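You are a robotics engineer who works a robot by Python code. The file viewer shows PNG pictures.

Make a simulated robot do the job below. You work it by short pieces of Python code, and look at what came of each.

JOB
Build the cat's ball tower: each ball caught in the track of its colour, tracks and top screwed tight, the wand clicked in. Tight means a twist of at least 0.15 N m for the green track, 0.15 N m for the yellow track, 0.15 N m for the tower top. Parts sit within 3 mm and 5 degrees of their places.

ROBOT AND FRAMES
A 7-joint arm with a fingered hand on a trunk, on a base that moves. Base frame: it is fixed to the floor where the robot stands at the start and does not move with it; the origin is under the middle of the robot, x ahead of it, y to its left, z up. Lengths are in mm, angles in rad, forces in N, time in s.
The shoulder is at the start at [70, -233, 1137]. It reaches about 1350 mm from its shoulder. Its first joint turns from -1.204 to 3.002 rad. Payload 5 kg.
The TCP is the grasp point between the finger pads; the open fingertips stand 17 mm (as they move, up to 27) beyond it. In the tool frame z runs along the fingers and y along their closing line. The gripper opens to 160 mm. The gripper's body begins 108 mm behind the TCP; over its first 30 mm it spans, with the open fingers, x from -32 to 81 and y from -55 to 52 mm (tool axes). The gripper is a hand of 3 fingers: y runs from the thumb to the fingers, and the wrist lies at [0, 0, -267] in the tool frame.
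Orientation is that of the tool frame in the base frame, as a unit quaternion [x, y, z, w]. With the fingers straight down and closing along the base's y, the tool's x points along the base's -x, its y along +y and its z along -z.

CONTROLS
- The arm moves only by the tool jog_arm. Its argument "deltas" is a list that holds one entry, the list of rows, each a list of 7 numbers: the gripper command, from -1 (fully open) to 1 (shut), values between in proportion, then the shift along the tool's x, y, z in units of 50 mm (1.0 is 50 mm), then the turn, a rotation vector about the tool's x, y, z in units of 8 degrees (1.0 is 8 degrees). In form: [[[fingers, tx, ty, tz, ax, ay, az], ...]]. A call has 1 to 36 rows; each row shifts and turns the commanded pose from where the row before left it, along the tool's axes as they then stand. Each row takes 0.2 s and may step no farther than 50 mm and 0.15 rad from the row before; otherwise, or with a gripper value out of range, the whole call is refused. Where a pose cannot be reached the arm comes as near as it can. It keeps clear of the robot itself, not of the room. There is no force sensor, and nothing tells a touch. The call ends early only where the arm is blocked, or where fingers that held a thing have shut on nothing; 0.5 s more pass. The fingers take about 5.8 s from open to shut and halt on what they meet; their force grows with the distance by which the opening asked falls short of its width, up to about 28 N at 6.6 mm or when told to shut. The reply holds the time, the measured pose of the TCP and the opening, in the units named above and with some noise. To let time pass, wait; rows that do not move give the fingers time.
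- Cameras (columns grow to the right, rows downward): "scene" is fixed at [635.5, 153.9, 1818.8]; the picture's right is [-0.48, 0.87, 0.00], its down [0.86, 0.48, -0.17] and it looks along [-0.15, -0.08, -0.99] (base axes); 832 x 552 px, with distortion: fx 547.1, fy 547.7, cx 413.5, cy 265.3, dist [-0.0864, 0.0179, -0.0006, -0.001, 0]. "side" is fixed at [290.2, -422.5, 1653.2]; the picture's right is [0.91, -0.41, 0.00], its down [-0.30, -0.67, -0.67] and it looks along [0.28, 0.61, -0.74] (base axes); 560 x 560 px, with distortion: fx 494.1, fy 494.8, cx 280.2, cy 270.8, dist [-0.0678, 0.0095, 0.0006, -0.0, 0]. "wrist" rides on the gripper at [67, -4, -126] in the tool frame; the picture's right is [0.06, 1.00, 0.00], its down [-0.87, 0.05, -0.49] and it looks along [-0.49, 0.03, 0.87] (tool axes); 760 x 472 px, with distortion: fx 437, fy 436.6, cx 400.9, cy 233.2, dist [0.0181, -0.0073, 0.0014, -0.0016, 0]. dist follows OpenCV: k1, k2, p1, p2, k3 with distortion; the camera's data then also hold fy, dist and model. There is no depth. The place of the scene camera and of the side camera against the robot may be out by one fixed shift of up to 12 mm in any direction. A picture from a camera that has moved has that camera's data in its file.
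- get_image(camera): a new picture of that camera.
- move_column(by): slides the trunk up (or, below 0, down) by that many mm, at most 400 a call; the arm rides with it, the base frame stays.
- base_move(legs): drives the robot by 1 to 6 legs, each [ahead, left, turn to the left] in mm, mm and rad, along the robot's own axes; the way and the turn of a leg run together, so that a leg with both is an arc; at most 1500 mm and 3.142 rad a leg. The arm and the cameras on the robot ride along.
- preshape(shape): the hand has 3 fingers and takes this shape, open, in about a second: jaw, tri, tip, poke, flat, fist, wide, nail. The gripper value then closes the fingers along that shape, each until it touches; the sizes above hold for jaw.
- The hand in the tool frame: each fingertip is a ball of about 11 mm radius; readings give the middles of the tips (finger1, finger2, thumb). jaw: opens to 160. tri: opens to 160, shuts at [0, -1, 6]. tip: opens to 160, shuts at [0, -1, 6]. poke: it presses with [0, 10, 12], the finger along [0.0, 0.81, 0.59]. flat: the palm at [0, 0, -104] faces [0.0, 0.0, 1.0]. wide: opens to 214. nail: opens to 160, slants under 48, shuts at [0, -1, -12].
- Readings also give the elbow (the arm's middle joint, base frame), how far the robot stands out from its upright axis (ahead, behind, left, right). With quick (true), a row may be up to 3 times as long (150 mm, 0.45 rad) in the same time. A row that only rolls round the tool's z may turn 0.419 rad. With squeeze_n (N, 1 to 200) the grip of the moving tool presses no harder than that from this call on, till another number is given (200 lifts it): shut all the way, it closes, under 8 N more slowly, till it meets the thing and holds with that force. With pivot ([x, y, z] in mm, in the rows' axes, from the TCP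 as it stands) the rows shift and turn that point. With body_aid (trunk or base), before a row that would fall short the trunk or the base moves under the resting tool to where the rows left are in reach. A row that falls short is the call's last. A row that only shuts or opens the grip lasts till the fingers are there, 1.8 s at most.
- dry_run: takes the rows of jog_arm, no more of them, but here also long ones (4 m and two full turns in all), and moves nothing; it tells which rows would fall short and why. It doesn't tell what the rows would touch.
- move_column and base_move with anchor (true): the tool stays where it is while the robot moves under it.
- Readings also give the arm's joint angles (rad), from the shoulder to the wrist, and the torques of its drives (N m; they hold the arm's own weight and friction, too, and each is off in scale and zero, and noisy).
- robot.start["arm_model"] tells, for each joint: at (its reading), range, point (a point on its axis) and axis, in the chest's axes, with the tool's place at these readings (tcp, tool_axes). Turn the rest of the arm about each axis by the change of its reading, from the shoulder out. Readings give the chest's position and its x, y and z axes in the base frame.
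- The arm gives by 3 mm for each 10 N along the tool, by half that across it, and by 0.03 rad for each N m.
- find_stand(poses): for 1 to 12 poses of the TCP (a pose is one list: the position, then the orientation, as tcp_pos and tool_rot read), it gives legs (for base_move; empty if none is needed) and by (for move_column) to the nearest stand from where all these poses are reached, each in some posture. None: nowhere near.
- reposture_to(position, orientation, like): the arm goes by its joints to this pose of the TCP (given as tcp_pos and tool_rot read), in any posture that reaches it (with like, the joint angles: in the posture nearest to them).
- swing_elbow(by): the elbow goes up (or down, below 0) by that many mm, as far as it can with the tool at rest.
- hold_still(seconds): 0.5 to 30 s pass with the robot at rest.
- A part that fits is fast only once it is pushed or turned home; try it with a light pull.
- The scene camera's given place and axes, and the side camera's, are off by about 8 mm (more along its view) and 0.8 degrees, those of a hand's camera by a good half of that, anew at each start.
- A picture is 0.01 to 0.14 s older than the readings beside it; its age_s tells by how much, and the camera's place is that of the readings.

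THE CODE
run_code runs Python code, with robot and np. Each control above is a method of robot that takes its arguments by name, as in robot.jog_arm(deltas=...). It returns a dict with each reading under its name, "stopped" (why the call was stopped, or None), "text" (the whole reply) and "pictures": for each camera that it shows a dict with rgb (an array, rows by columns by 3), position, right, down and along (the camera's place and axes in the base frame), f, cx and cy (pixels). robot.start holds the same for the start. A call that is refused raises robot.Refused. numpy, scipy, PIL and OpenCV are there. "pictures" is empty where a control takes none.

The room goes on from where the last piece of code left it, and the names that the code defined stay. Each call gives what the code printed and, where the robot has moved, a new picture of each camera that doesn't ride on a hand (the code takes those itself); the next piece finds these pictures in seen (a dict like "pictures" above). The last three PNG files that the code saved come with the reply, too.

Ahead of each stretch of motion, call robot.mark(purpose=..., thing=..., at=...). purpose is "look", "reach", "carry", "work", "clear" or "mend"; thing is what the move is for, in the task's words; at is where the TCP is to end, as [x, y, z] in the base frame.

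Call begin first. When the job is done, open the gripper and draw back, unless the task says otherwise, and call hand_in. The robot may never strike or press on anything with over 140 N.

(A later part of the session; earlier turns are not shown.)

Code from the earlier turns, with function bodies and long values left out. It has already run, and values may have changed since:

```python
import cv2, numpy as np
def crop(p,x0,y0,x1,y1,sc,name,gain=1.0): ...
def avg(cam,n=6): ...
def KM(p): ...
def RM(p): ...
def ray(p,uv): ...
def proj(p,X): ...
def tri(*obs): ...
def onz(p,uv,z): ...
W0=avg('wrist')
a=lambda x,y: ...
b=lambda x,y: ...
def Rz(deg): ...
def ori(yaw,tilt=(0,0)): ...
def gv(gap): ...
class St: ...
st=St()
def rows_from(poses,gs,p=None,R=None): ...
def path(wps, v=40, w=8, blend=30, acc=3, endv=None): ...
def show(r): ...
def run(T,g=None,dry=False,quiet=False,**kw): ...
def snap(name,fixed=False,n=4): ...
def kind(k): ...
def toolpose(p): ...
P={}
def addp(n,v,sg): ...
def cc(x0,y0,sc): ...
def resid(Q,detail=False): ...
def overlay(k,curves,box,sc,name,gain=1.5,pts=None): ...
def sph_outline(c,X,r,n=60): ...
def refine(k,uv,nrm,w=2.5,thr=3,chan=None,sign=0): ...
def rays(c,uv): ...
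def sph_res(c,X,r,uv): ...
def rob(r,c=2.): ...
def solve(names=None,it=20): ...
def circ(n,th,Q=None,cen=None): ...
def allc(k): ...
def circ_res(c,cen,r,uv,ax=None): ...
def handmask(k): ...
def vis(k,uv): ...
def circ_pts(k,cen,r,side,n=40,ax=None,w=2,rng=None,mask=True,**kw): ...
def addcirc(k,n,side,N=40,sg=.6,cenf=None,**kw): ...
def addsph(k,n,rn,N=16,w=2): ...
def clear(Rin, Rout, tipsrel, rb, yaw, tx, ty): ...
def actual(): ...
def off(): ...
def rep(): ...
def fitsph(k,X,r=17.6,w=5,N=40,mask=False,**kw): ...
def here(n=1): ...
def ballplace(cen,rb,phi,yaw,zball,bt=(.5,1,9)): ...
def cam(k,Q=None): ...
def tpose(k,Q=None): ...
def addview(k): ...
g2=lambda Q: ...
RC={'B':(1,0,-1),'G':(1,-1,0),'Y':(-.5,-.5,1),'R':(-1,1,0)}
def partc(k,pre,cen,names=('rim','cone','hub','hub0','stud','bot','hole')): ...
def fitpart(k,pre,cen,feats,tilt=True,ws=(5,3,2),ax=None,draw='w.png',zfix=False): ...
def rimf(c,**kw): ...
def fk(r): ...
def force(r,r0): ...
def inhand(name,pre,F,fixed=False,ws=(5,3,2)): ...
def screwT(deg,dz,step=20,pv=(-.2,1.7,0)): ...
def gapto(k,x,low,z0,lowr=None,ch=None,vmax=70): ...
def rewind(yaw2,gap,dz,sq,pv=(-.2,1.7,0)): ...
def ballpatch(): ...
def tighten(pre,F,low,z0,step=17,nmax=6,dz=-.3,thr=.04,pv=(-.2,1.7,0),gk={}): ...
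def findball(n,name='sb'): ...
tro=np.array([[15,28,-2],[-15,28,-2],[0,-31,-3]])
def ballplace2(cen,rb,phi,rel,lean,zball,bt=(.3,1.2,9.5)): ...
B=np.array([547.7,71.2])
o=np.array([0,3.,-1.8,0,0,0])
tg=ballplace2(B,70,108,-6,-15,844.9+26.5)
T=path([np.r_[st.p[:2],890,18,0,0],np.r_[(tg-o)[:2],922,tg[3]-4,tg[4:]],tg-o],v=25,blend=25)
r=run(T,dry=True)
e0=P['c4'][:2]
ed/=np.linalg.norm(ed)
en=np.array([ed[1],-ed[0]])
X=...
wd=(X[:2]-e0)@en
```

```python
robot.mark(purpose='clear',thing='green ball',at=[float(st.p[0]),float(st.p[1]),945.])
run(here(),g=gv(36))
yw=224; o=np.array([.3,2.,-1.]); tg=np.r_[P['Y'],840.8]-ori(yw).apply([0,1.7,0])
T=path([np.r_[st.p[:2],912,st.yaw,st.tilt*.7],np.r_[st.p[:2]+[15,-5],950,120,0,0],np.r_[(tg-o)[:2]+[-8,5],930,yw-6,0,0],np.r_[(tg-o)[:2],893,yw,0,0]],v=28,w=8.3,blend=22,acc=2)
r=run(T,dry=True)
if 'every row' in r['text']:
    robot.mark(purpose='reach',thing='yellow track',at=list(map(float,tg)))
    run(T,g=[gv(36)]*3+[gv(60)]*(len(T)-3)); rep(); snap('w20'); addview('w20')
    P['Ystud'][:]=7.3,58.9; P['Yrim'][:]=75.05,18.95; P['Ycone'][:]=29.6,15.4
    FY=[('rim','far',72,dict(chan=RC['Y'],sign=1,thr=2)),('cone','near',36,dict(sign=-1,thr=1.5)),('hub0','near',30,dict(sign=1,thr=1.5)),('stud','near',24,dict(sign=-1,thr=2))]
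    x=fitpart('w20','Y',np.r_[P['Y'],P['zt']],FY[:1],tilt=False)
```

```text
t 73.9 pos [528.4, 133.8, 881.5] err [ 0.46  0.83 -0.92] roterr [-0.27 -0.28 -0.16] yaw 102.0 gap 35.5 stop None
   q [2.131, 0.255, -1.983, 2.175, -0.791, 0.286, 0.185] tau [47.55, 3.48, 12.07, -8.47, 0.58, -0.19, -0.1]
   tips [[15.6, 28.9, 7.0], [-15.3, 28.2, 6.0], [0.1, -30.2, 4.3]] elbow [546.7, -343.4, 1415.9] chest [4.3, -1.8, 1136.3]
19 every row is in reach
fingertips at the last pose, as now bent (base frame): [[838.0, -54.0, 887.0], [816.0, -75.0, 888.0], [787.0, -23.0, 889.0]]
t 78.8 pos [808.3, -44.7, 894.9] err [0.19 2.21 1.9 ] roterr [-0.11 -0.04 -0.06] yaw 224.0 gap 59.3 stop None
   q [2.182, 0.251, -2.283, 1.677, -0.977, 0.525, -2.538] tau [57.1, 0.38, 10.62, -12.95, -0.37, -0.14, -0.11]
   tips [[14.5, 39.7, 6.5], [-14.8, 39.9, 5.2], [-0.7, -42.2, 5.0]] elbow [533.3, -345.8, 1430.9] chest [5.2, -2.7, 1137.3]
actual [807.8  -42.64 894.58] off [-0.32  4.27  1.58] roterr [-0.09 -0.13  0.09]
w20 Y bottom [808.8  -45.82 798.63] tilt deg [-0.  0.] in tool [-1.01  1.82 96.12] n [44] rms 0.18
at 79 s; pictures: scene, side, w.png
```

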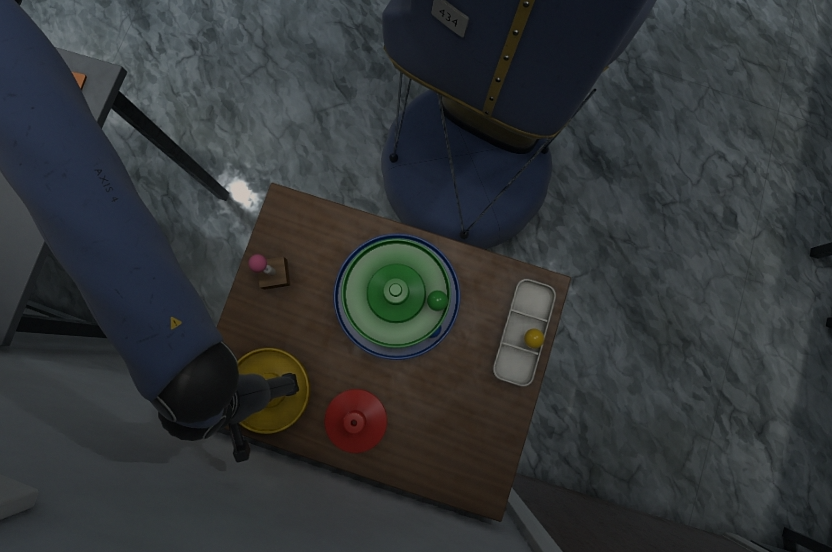

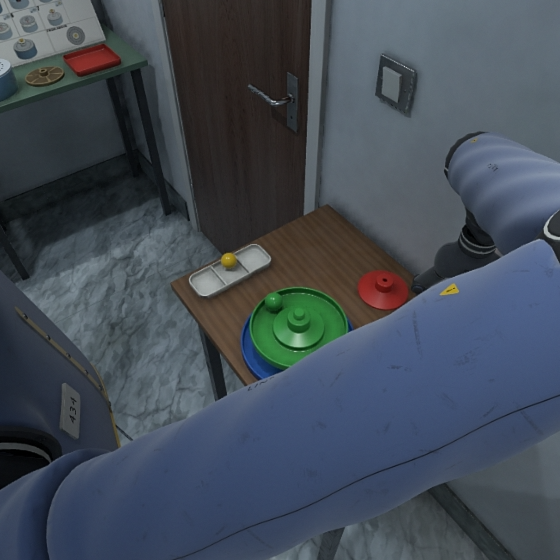

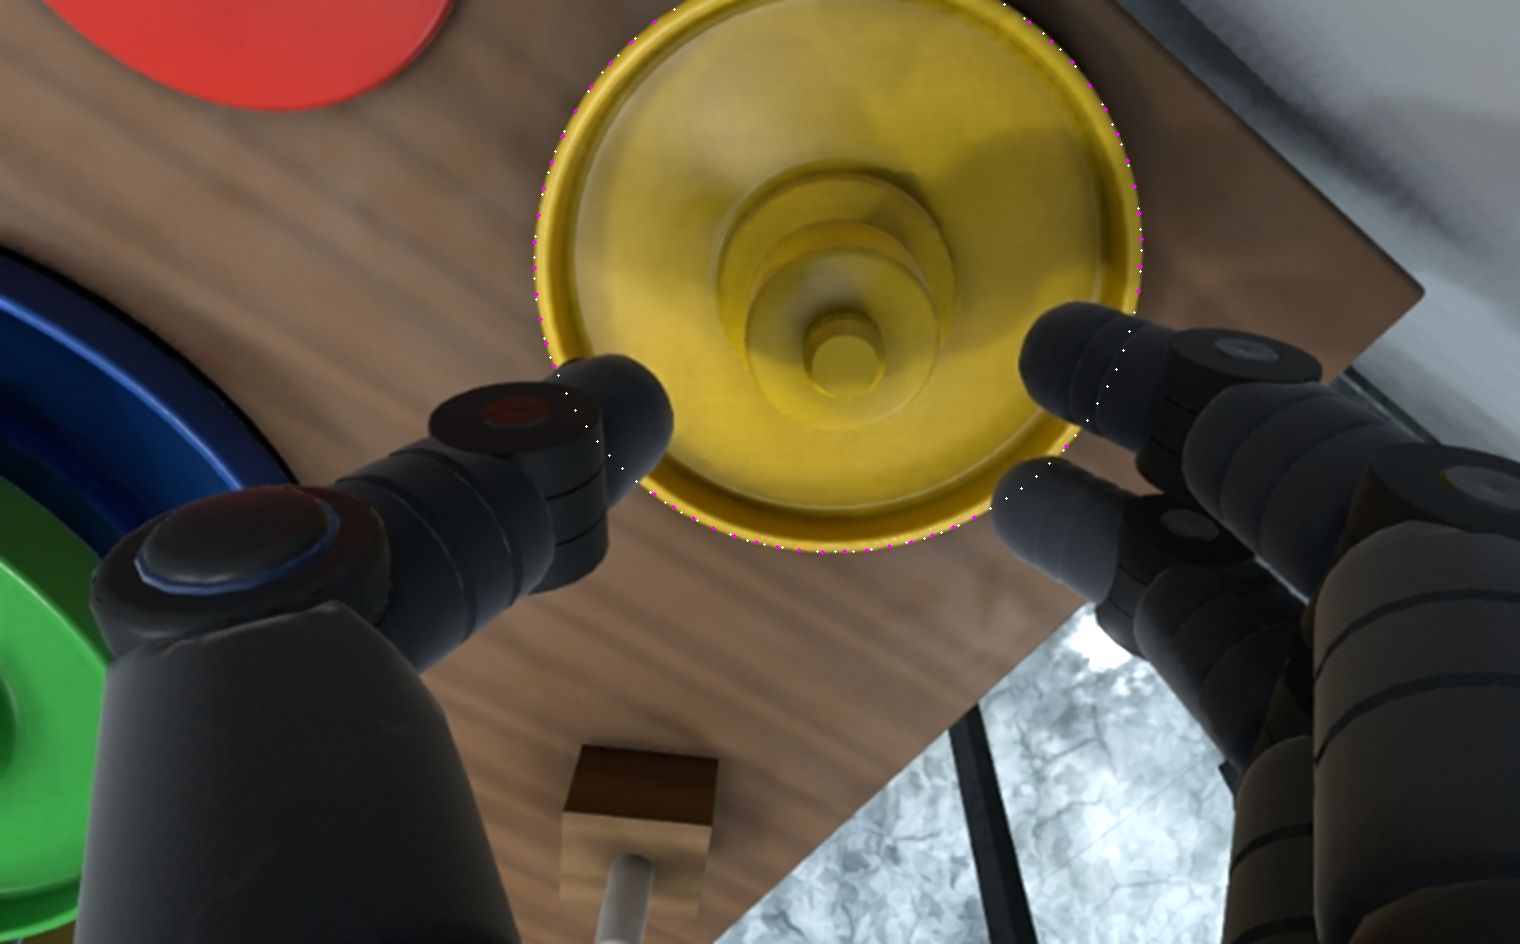

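```python
t,R=tpose('w20'); dl=x[:3]-R@np.array([0,1.5,41.3])-t; print(dl)
run(path([np.r_[st.p+dl*[1,1,.3],yw],np.r_[st.p+dl,yw]],v=20,acc=2),g=gv(60)); rep()
x,hh=inhand('w21','Y',FY)
if np.abs(hh-[0,1.5,41.3]).max()<2.5:
    run(here(),g=1,squeeze_n=15); x,hh=inhand('w22','Y',FY)
```

```text
[ -0.38  -1.01 -54.82]
t 80.2 pos [808.1, -45.1, 838.8] err [0.37 2.82 0.62] roterr [-0.11 -0.04  0.05] yaw 224.0 gap 59.3 stop None
   q [2.115, 0.25, -2.297, 1.681, -0.948, 0.457, -2.527] tau [58.15, 1.02, 10.67, -11.2, -0.16, -0.21, -0.08]
   tips [[14.5, 39.7, 6.5], [-14.8, 39.9, 5.2], [-0.7, -42.2, 5.0]] elbow [553.7, -340.3, 1401.1] chest [5.4, -2.7, 1137.3]
actual [808.32 -44.41 841.02] off [0.58 3.51 2.84] roterr [-0.02 -0.13  0.11]
w21 Y bottom [808.96 -45.54 798.65] tilt deg [-0.01 -0.14] in tool [-0.06  1.01 41.26] n [42, 5, 1, 10] rms 0.54
t 82.1 pos [808.0, -45.2, 838.6] err [0.27 2.72 0.42] roterr [-0.11 -0.04  0.05] yaw 224.0 gap 36.9 stop None
   q [2.115, 0.25, -2.297, 1.681, -0.946, 0.456, -2.525] tau [58.96, 0.2, 11.64, -11.67, -0.24, -0.15, -0.13]
   tips [[14.8, 28.1, 6.3], [-14.6, 28.5, 6.3], [0.2, -30.0, 4.0]] elbow [553.7, -340.3, 1401.1] chest [5.4, -2.8, 1137.3]
w22 Y bottom [809.09 -45.91 798.92] tilt deg [ 0.09 -0.28] in tool [-0.12  1.33 40.82] n [45, 4, 1, 10] rms 0.58
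at 82 s; pictures: scene, side, w.png
```

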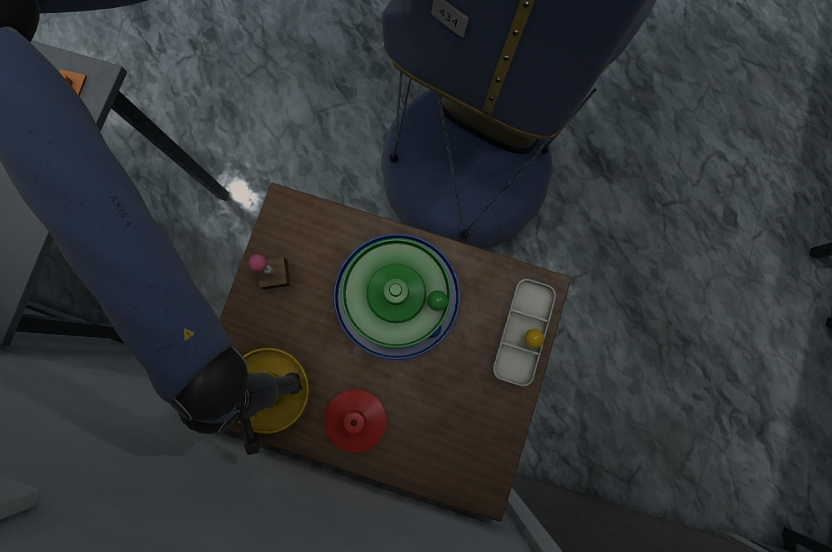

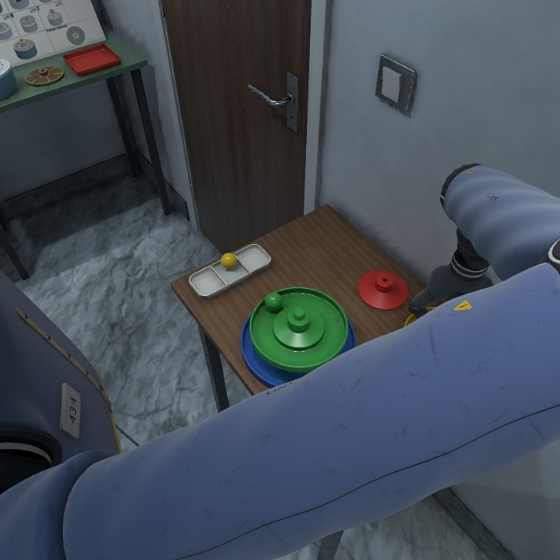

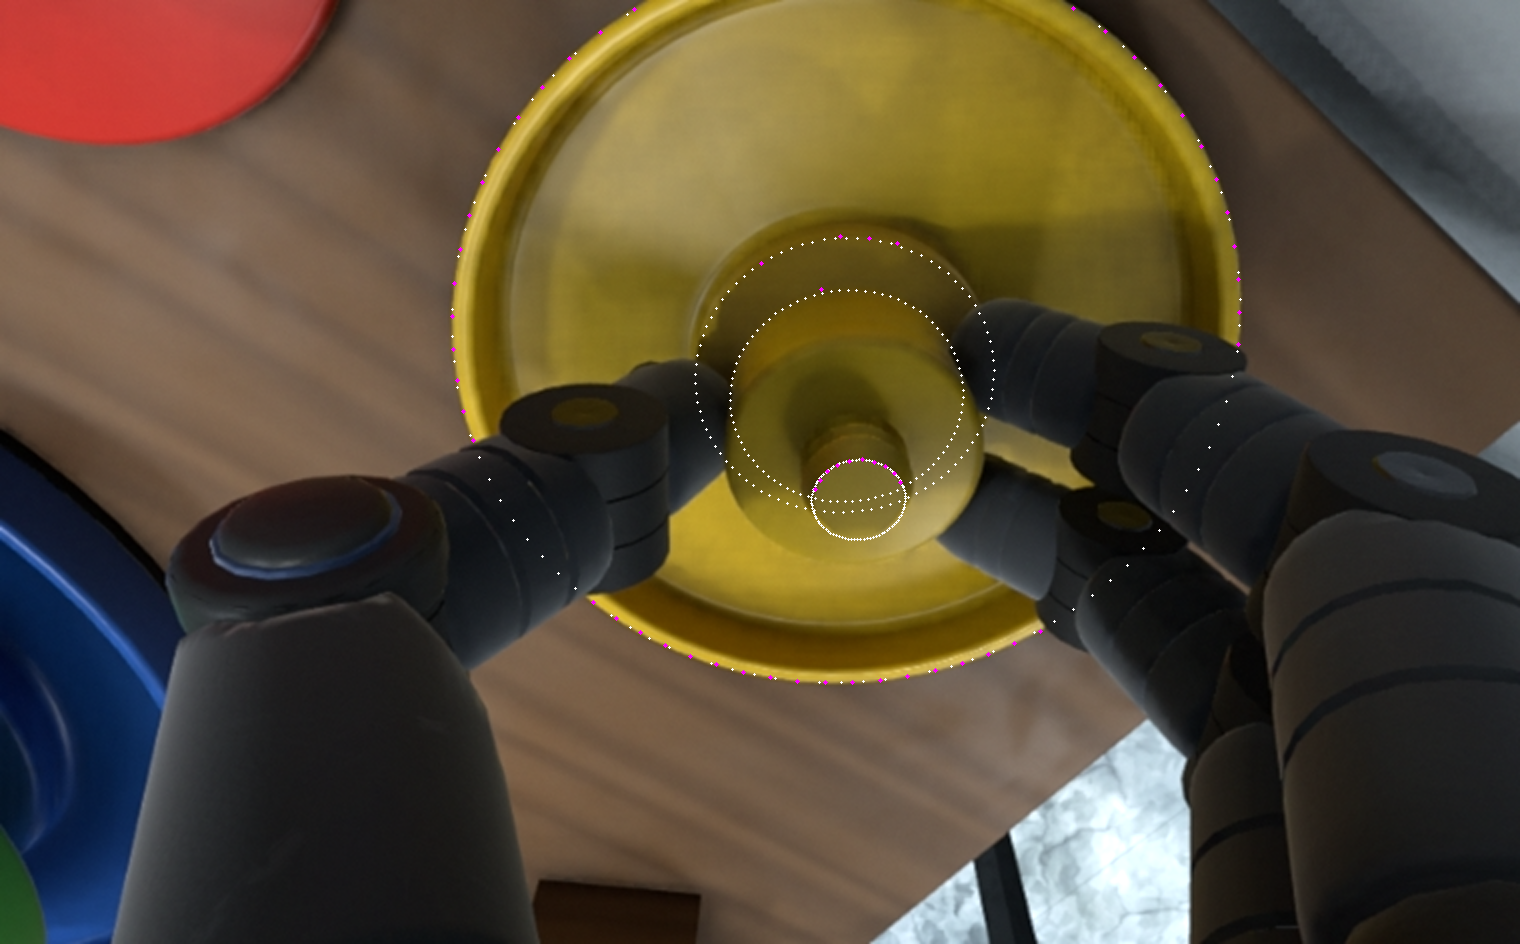

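```python
ht=np.array([-.15,1.35,41.]); o=np.array([0,2.9,-.3]); yw=270
tg=np.r_[B,903.8+6]-ori(yw).apply(ht); print(tg)
T=path([np.r_[st.p[:2]+[-3,1],915,226],np.r_[(st.p[:2]+tg[:2])/2+[25,-11],974,245],np.r_[(tg-o)[:2],974,yw],np.r_[tg-o,yw]],v=28,blend=30)
r=run(T,dry=True)
if 'every row' in r['text']:
    robot.mark(purpose='carry',thing='yellow track',at=[float(tg[0]),float(tg[1]),938.])
    run(T,g=1); rep(); rfree=st.last
    FY[0]=('rim','far',72,dict(chan=(-1,0,.6),sign=1,thr=3))
    x,hh=inhand('w23','Y',FY,True)
    xb=fitpart('w23_scene','B',np.r_[B,P['zt']],rimf('B'),tilt=False,zfix=True,ws=(2,2),draw=None)
    xg=fitpart('w23_scene','G',np.r_[B,844.9],[('rim','all',90,dict(chan=(0,-1,1),sign=1,thr=3))],tilt=False,zfix=True,ws=(2,2),draw=None)
    xy=fitpart('w23_scene','Y',x[:3],[('rim','all',90,dict(chan=(-1,.7,.3),sign=1,thr=3))],tilt=False,zfix=True,ws=(2,2),draw='b.png')
    gapto('w23',x,'G',65,ch=(0,-1,.5))
```

```text
[546.35  71.35 950.8 ]
17 every row is in reach
fingertips at the last pose, as now bent (base frame): [[574.0, 86.0, 945.0], [574.0, 56.0, 945.0], [516.0, 71.0, 947.0]]
t 85.9 pos [546.1, 70.1, 950.8] err [-0.25  1.65 -0.3 ] roterr [-0.   -0.16  0.  ] yaw 270.0 gap 35.3 stop None
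   q [2.374, 0.185, -2.059, 2.162, -0.878, 0.483, -2.758] tau [43.42, 6.86, 9.7, -12.32, -0.13, -0.09, -0.09]
   tips [[14.8, 28.1, 6.3], [-14.6, 28.5, 6.3], [-0.1, -28.4, 5.3]] elbow [472.1, -302.2, 1524.1] chest [5.8, -2.9, 1136.6]
actual [545.62  71.82 950.75] off [-0.73  3.37 -0.35] roterr [-0.13 -0.1  -0.08]
w23 Y bottom [547.5   70.85 909.81] tilt deg [0.47 0.2 ] in tool [-0.01  1.57 40.97] n [41, 11, 10, 10] rms 0.74
w23_scene B bottom [547.93  71.2  798.6 ] tilt deg [0. 0.] in tool [547.93  71.2  798.6 ] n [53] rms 0.30
w23_scene G bottom [548.08  71.42 844.9 ] tilt deg [0. 0.] in tool [548.08  71.42 844.9 ] n [58] rms 0.33
w23_scene Y bottom [548.02  72.14 909.82] tilt deg [0. 0.] in tool [548.02  72.14 909.82] n [52] rms 0.40
w23 height over G 65.76 lateral 0.38 39 8
at 86 s; pictures: scene, side, w.png, b.png
```

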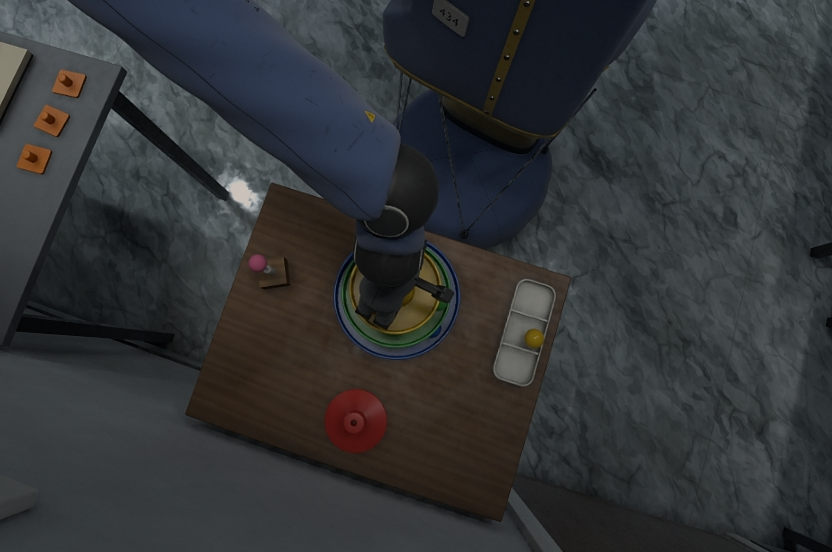

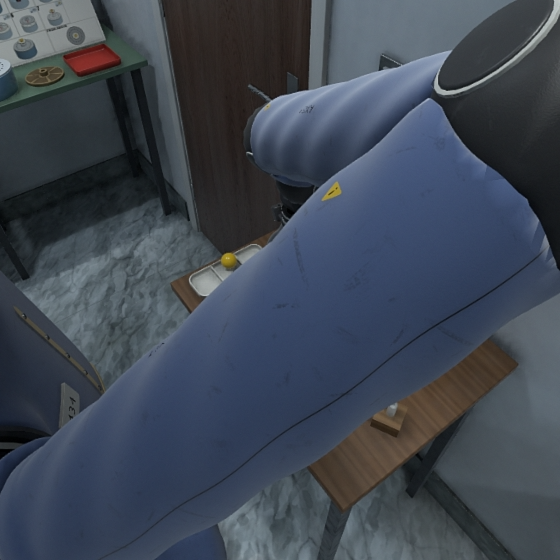

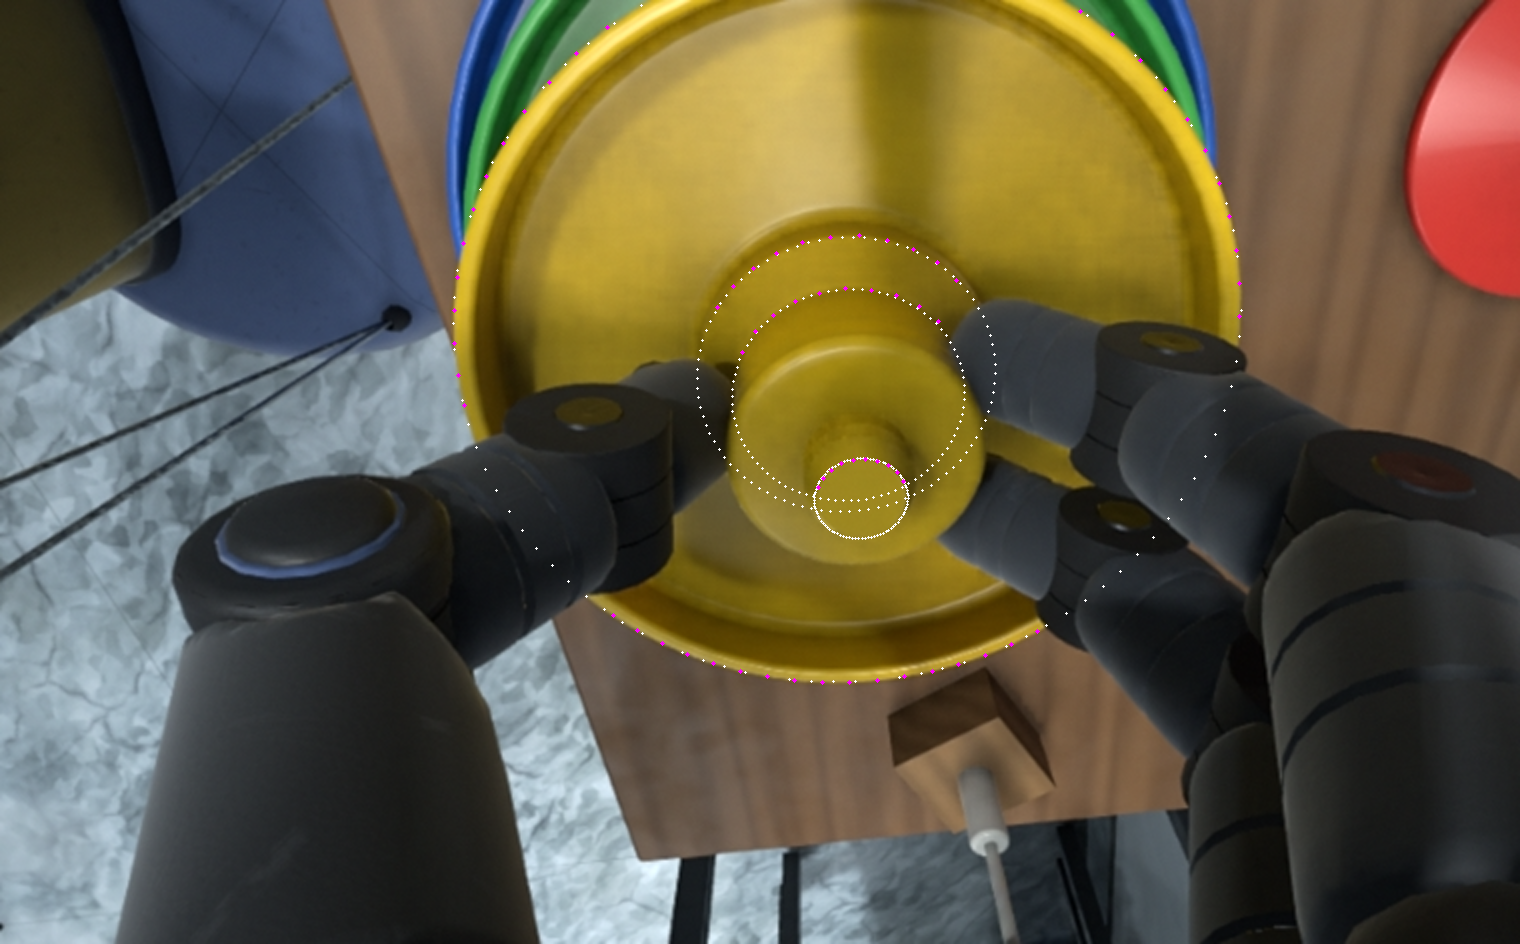

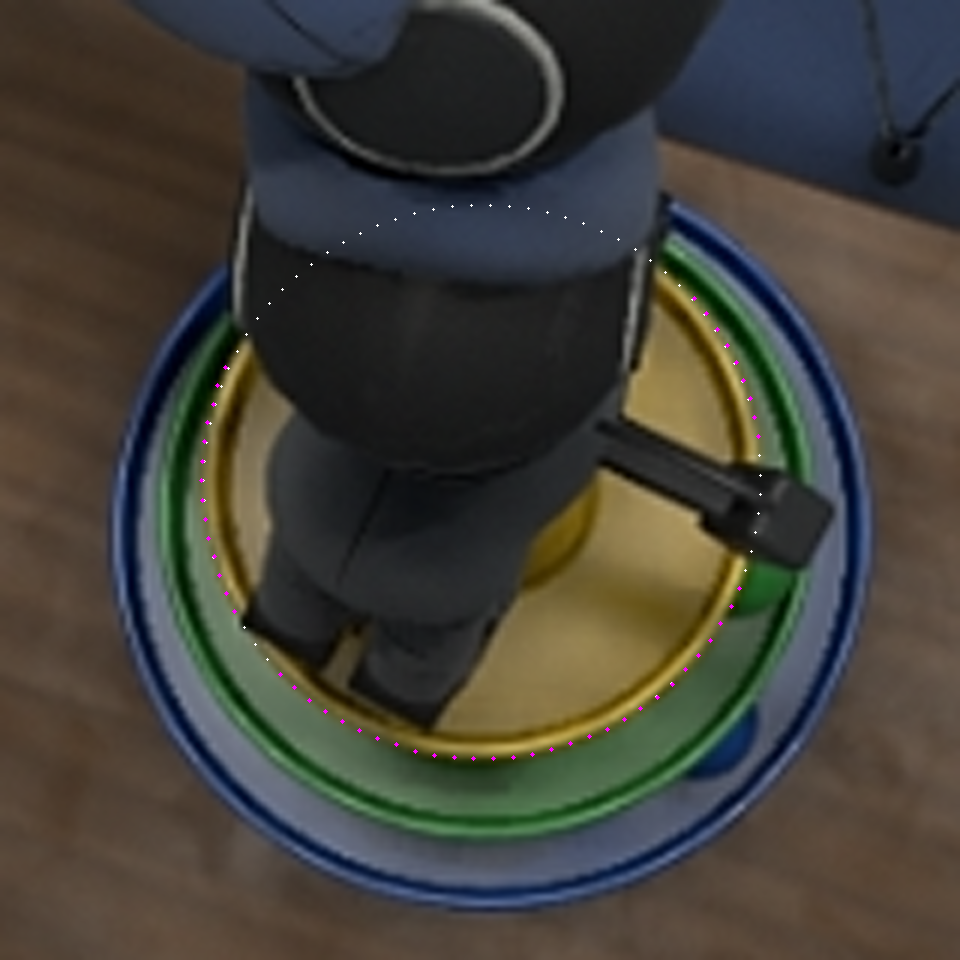

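```python
run(path([np.r_[st.p+[.4,-.2,-3],yw],np.r_[st.p+[.4,-.2,-15.3],yw]],v=4,acc=1),g=1); rep(); force(st.last,rfree)
x,hh=inhand('w24','Y',FY); gapto('w24',x,'G',52,ch=(0,-1,.5)); gapto('w24',x,'B',98.5)
```

```text
t 87.2 pos [544.5, 70.8, 937.4] err [-2.25  2.55  1.6 ] roterr [-0.   -0.32 -0.16] yaw 270.0 gap 35.3 stop None
   q [2.354, 0.18, -2.066, 2.166, -0.874, 0.457, -2.754] tau [41.53, 4.96, 8.7, -10.4, -0.07, 0.2, -0.16]
   tips [[14.8, 28.1, 6.3], [-14.6, 28.5, 6.3], [-0.1, -28.4, 5.3]] elbow [480.0, -301.8, 1519.0] chest [5.4, -2.9, 1136.7]
actual [545.34  71.71 936.9 ] off [-1.41  3.46  1.1 ] roterr [ 0.1  -0.24 -0.15]
   force on hand [1.09 0.32 4.23] Mz -0.07
w24 Y bottom [546.92  71.3  896.52] tilt deg [ 0.03 -0.1 ] in tool [-0.02  1.83 40.64] n [41, 11, 9, 10] rms 0.75
w24 height over G 51.90 lateral -0.03 38 8
w24 height over B 98.80 lateral -0.06 36 6
at 87 s; pictures: scene, side, w.png
```

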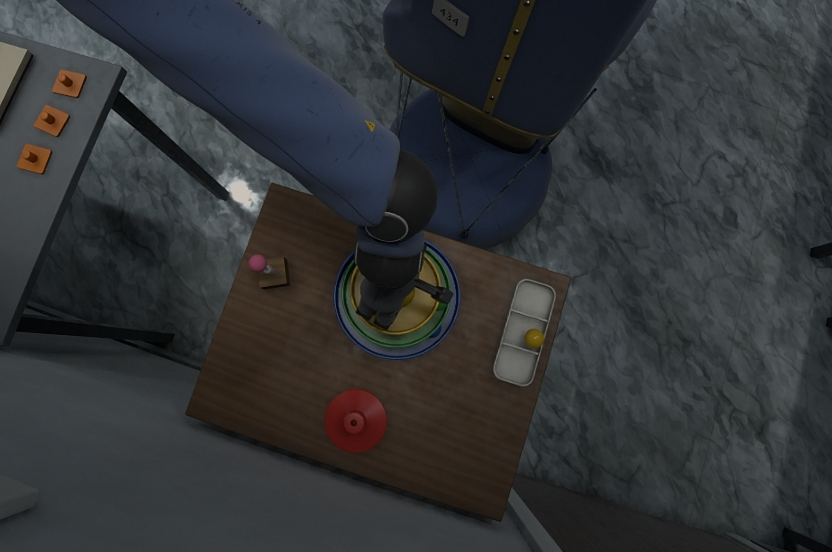

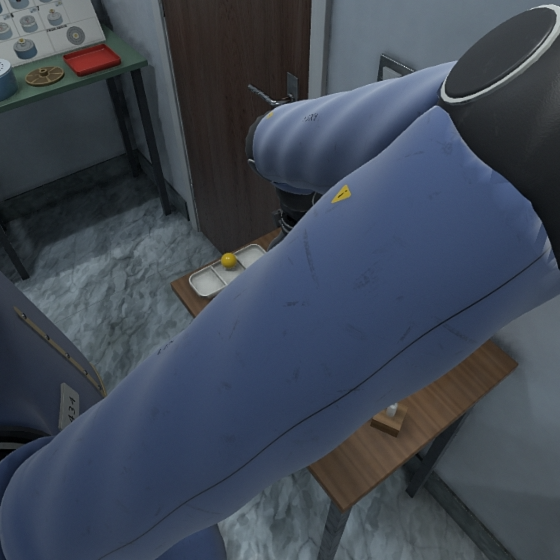

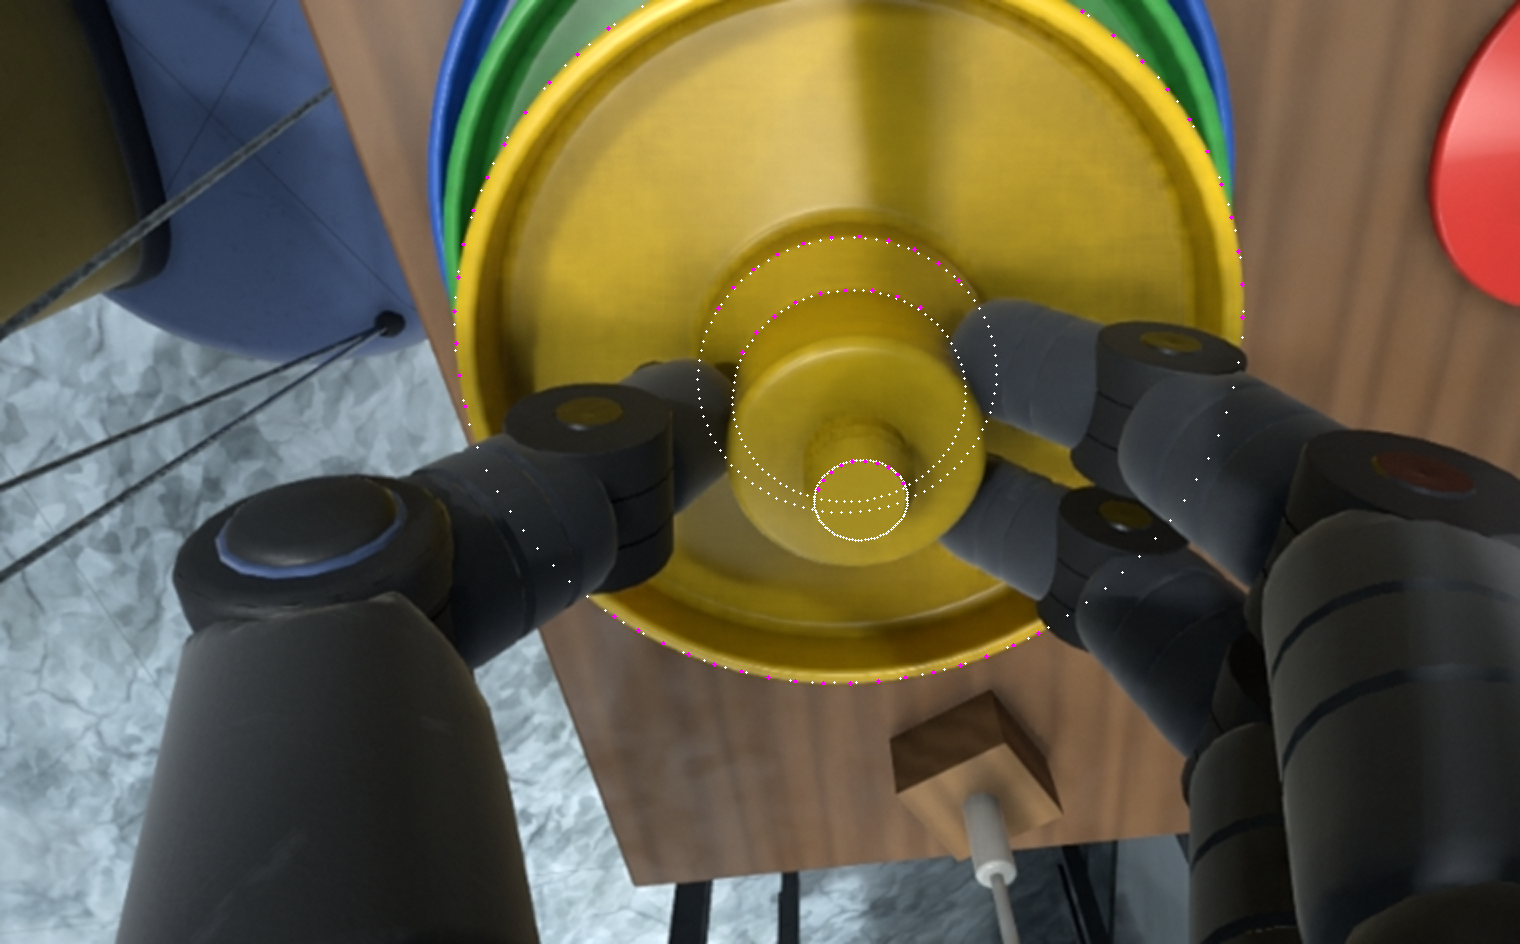

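```python
pv=(-.1,1.6,0)
T=screwT(308,-3.4,8.56,pv); r=run(T,dry=True)
if 'every row' in r['text']:
    robot.mark(purpose='work',thing='yellow track',at=[547.7,71.2,932.])
    run(T,g=1); rep()
    x,hh=inhand('w25','Y',FY); gapto('w25',x,'G',48.5,ch=(0,-1,.5)); gapto('w25',x,'B',95.4)
```

```text
36 every row is in reach
fingertips at the last pose, as now bent (base frame): [[552.0, 101.0, 926.0], [576.0, 82.0, 926.0], [529.0, 47.0, 927.0]]
t 94.7 pos [546.4, 68.8, 934.2] err [-0.89  1.85  1.8 ] roterr [-0.04 -0.11 -0.17] yaw -38.0 gap 35.3 stop None
   q [2.117, 0.262, -1.805, 2.149, -1.211, 0.391, 2.564] tau [44.01, 1.32, 12.22, -6.74, 0.56, 0.71, -0.22]
   tips [[14.8, 26.6, 6.1], [-14.6, 28.5, 6.3], [-0.1, -28.4, 5.3]] elbow [546.5, -341.5, 1415.7] chest [4.6, -2.4, 1135.3]
actual [548.44  69.38 934.31] off [1.16 2.43 1.91] roterr [-0.13 -0.03 -0.08]
w25 Y bottom [548.64  70.3  893.73] tilt deg [0.1  0.11] in tool [-0.14  1.76 40.53] n [42, 10, 9, 10] rms 0.71
w25 height over G 48.86 lateral -0.12 38 7
w25 height over B 95.73 lateral -0.19 36 6
at 95 s; pictures: scene, side, w.png
```

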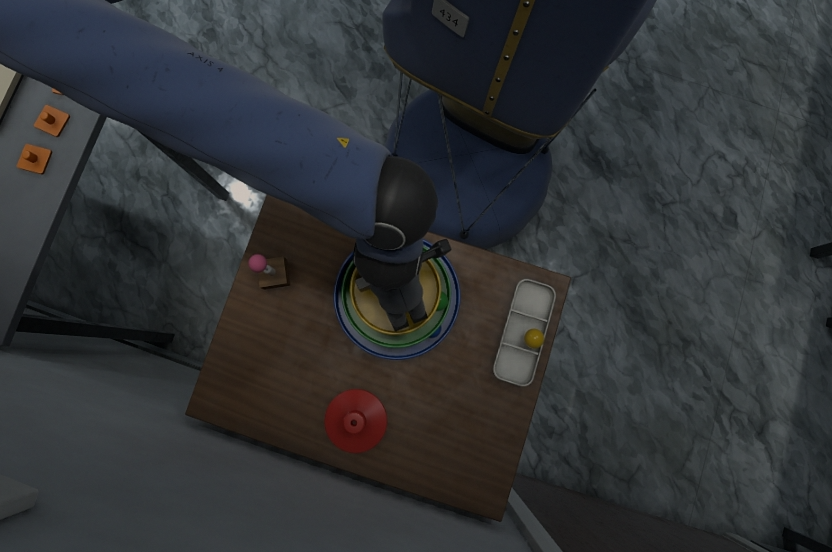

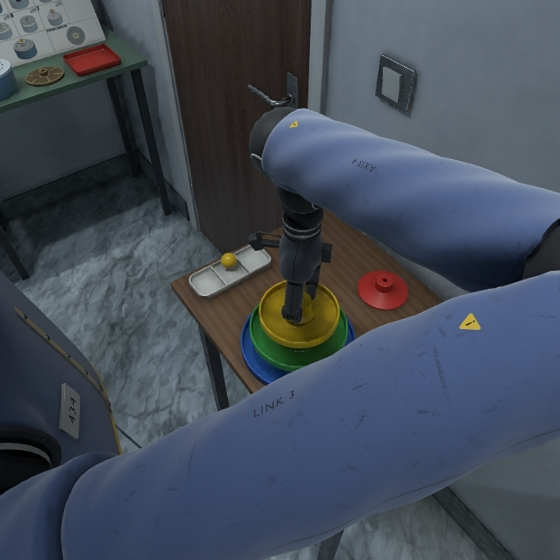

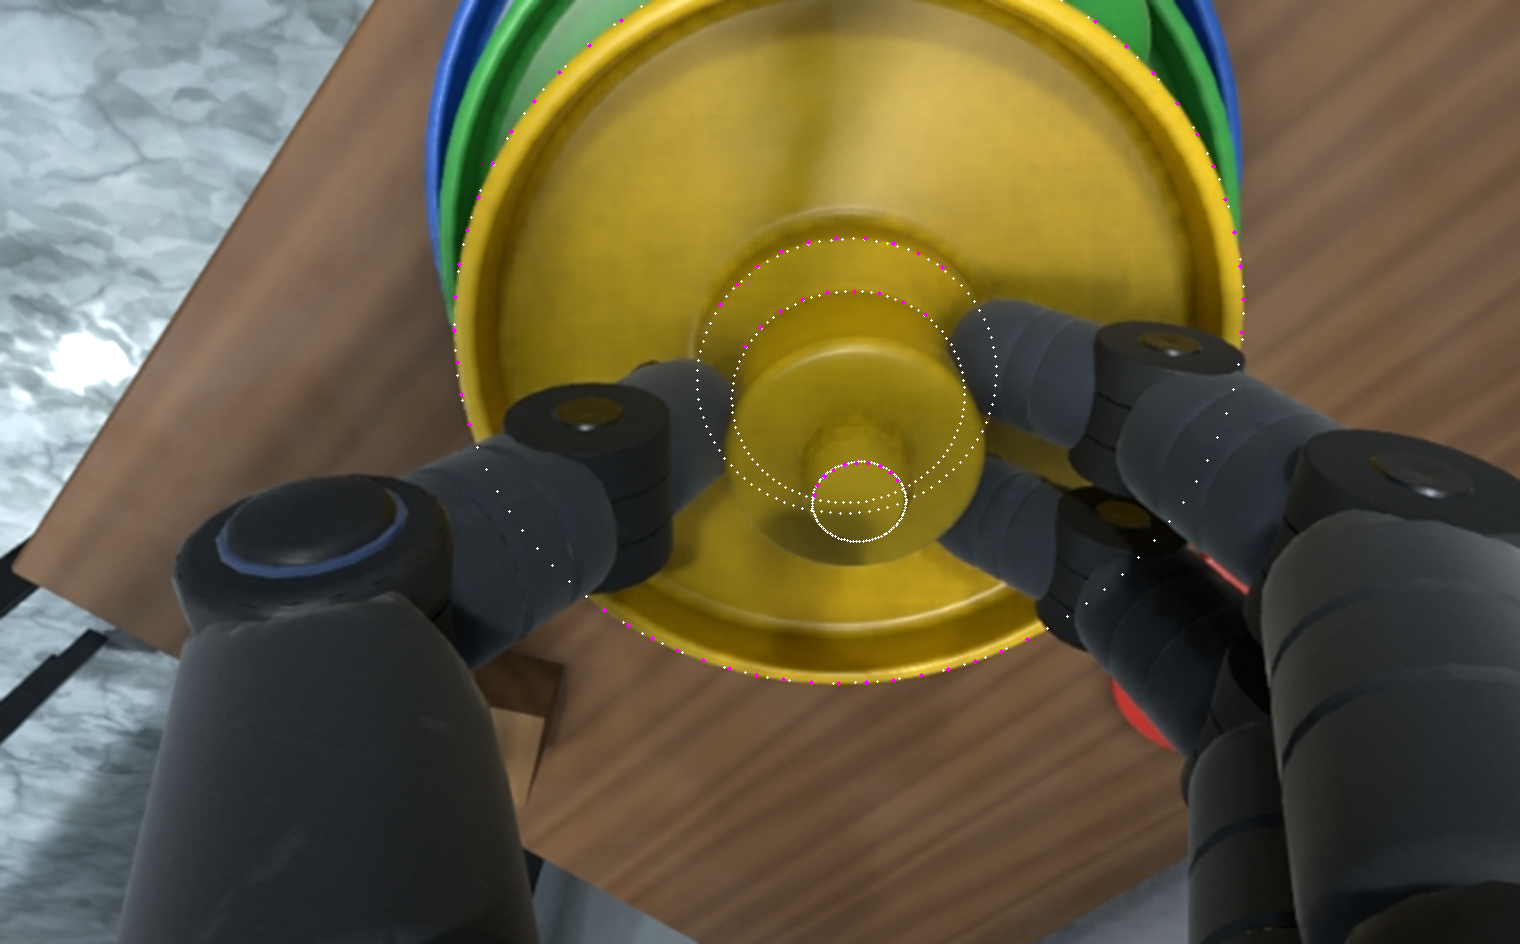

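```python
def rewind(yaw2,gap,dz,pv):
    c=st.p+ori(st.yaw).apply(pv); p1=c-ori(yaw2).apply(pv)+[0,0,dz]; y0=st.yaw
    n=int(np.ceil(abs(yaw2-y0-8)/23.5))
    T=[np.r_[st.p,y0,0,0]]+[np.r_[p1,y0+8,0,0]]+[np.r_[p1,y,0,0] for y in np.linspace(y0+8,yaw2,n+1)[1:]]
    r=run(T,g=gv(gap))
    if r['stopped']: raise Exception('stopped')
    return r
rewind(270,57,2.2,pv)
x,hh=inhand('w26','Y',FY); z0=gapto('w26',x,'G',48.8,ch=(0,-1,.5))
if np.abs(hh-[0,1.6,41]).max()<2.2:
    run(here(),g=1,squeeze_n=15)
    run(screwT(205,-3.8,8.56,pv),g=1); rep()
    x,hh=inhand('w27','Y',FY); gapto('w27',x,'G',46.6,ch=(0,-1,.5)); gapto('w27',x,'B',93.4)
```

```text
t 99.4 pos [546.5, 70.5, 934.7] err [-0.25  2.25  0.1 ] roterr [ 0.16 -0.16 -0.32] yaw 270.0 gap 56.5 stop None
   q [2.41, 0.147, -2.142, 2.171, -0.773, 0.466, -2.735] tau [41.65, 7.91, 8.16, -12.04, -0.3, -0.27, -0.19]
   tips [[15.4, 39.4, 6.7], [-14.4, 38.8, 5.7], [0.4, -39.7, 4.8]] elbow [460.0, -283.8, 1539.1] chest [4.2, -1.8, 1138.5]
w26 Y bottom [547.38  70.67 893.36] tilt deg [0.08 0.03] in tool [-0.24  0.85 41.51] n [41, 11, 10, 10] rms 0.73
w26 height over G 48.84 lateral -0.07 38 7
t 101.1 pos [546.0, 70.6, 934.3] err [-0.75  2.35 -0.3 ] roterr [ 0.16 -0.16 -0.49] yaw 270.0 gap 35.9 stop None
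   q [2.41, 0.147, -2.14, 2.173, -0.775, 0.464, -2.73] tau [43.26, 7.16, 8.06, -12.49, -0.41, -0.39, -0.09]
   tips [[14.9, 27.9, 5.2], [-15.1, 29.2, 6.2], [0.4, -28.7, 3.7]] elbow [460.0, -283.8, 1539.1] chest [4.0, -1.6, 1138.5]
t 106.3 pos [549.5, 70.5, 931.4] err [-0.26  3.12  0.6 ] roterr [ 0.    0.   -0.32] yaw 65.0 gap 36.6 stop None
   q [2.199, 0.237, -1.908, 2.15, -1.089, 0.412, 0.78] tau [42.43, 2.47, 10.94, -9.92, 0.62, -0.43, -0.2]
   tips [[15.1, 27.5, 6.4], [-15.0, 26.7, 6.1], [0.4, -28.7, 3.7]] elbow [527.0, -332.8, 1453.3] chest [4.5, -3.1, 1136.3]
actual [549.99  71.7  930.97] off [0.23 4.31 0.17] roterr [-0.05 -0.05 -0.29]
w27 Y bottom [548.45  71.73 890.34] tilt deg [-0.59 -0.51] in tool [-0.04  1.49 40.85] n [42, 8, 7, 3] rms 0.75
w27 height over G 46.04 lateral -0.16 38 8
w27 height over B 92.74 lateral -0.21 35 6
at 106 s; pictures: scene, side, w.png
```

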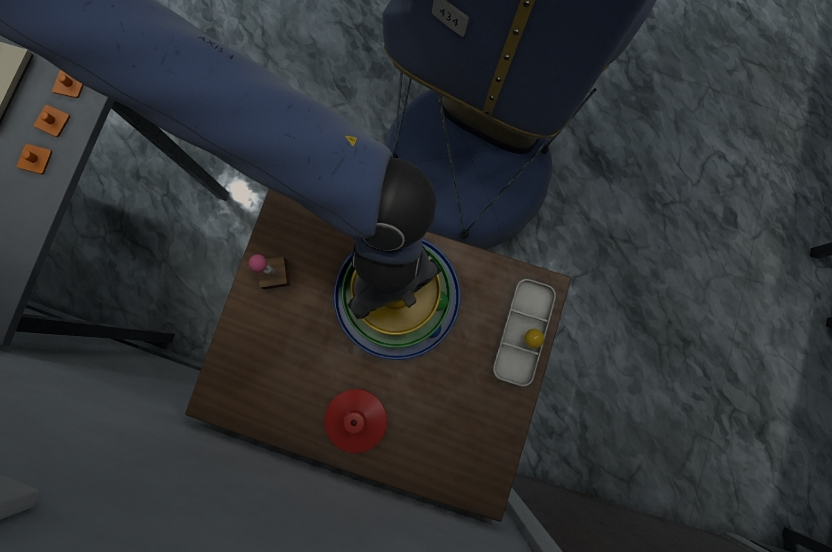

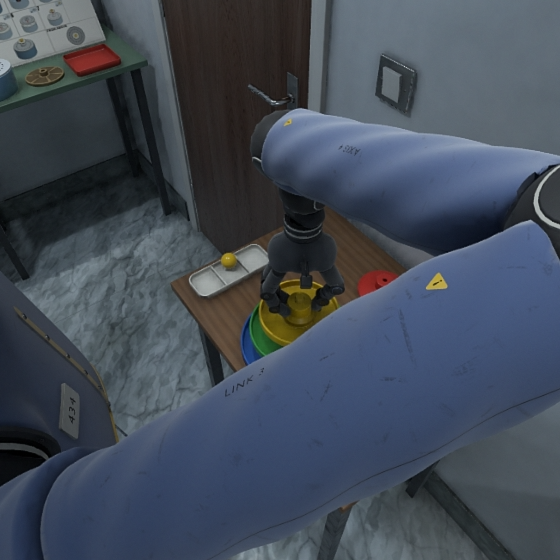

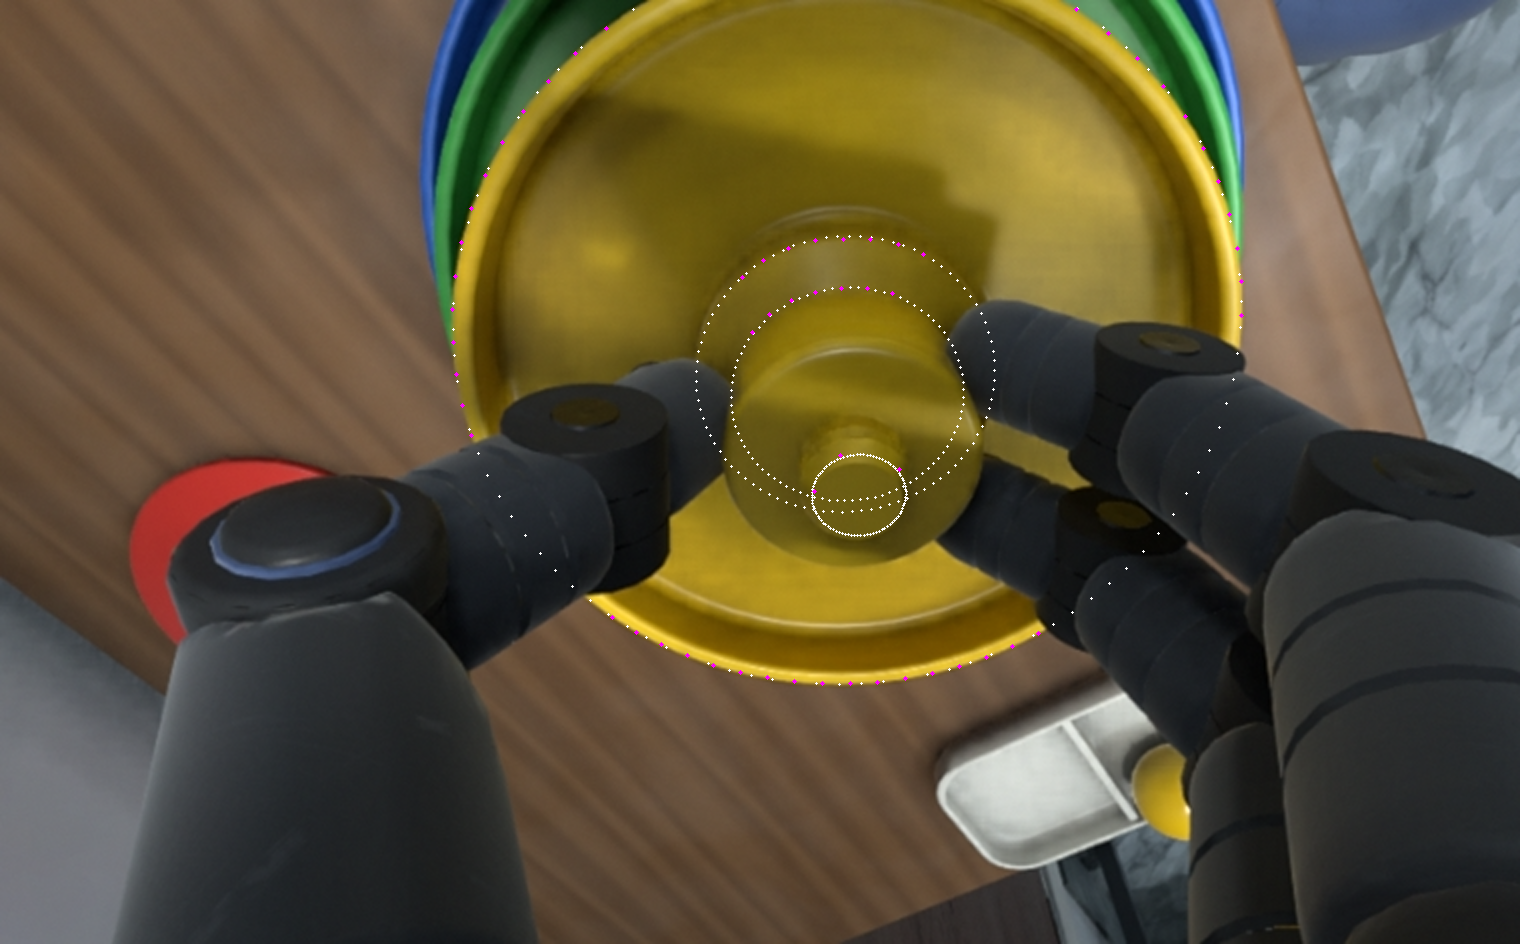

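```python
tighten('Y',FY[:3],'G',46.3,step=17,nmax=4,dz=-.4,thr=.04,pv=pv,gk=dict(ch=(0,-1,.5)))
```

```text
yaw 48 h 45.94 tau [0.56, 0.34, -0.04] q7 1.072 yawerr 0.01 err [-0.47  3.19  0.8 ] in tool [-0.18  1.48 40.64] gap 36.7
yaw 31 h 45.90 tau [-0.15, -0.34, 0.12] q7 1.363 yawerr 0.07 err [-1.79  2.27  1.  ] in tool [-0.92  1.38 40.06] gap 36.6
at 108 s; pictures: scene, side, w.png, b.png
```

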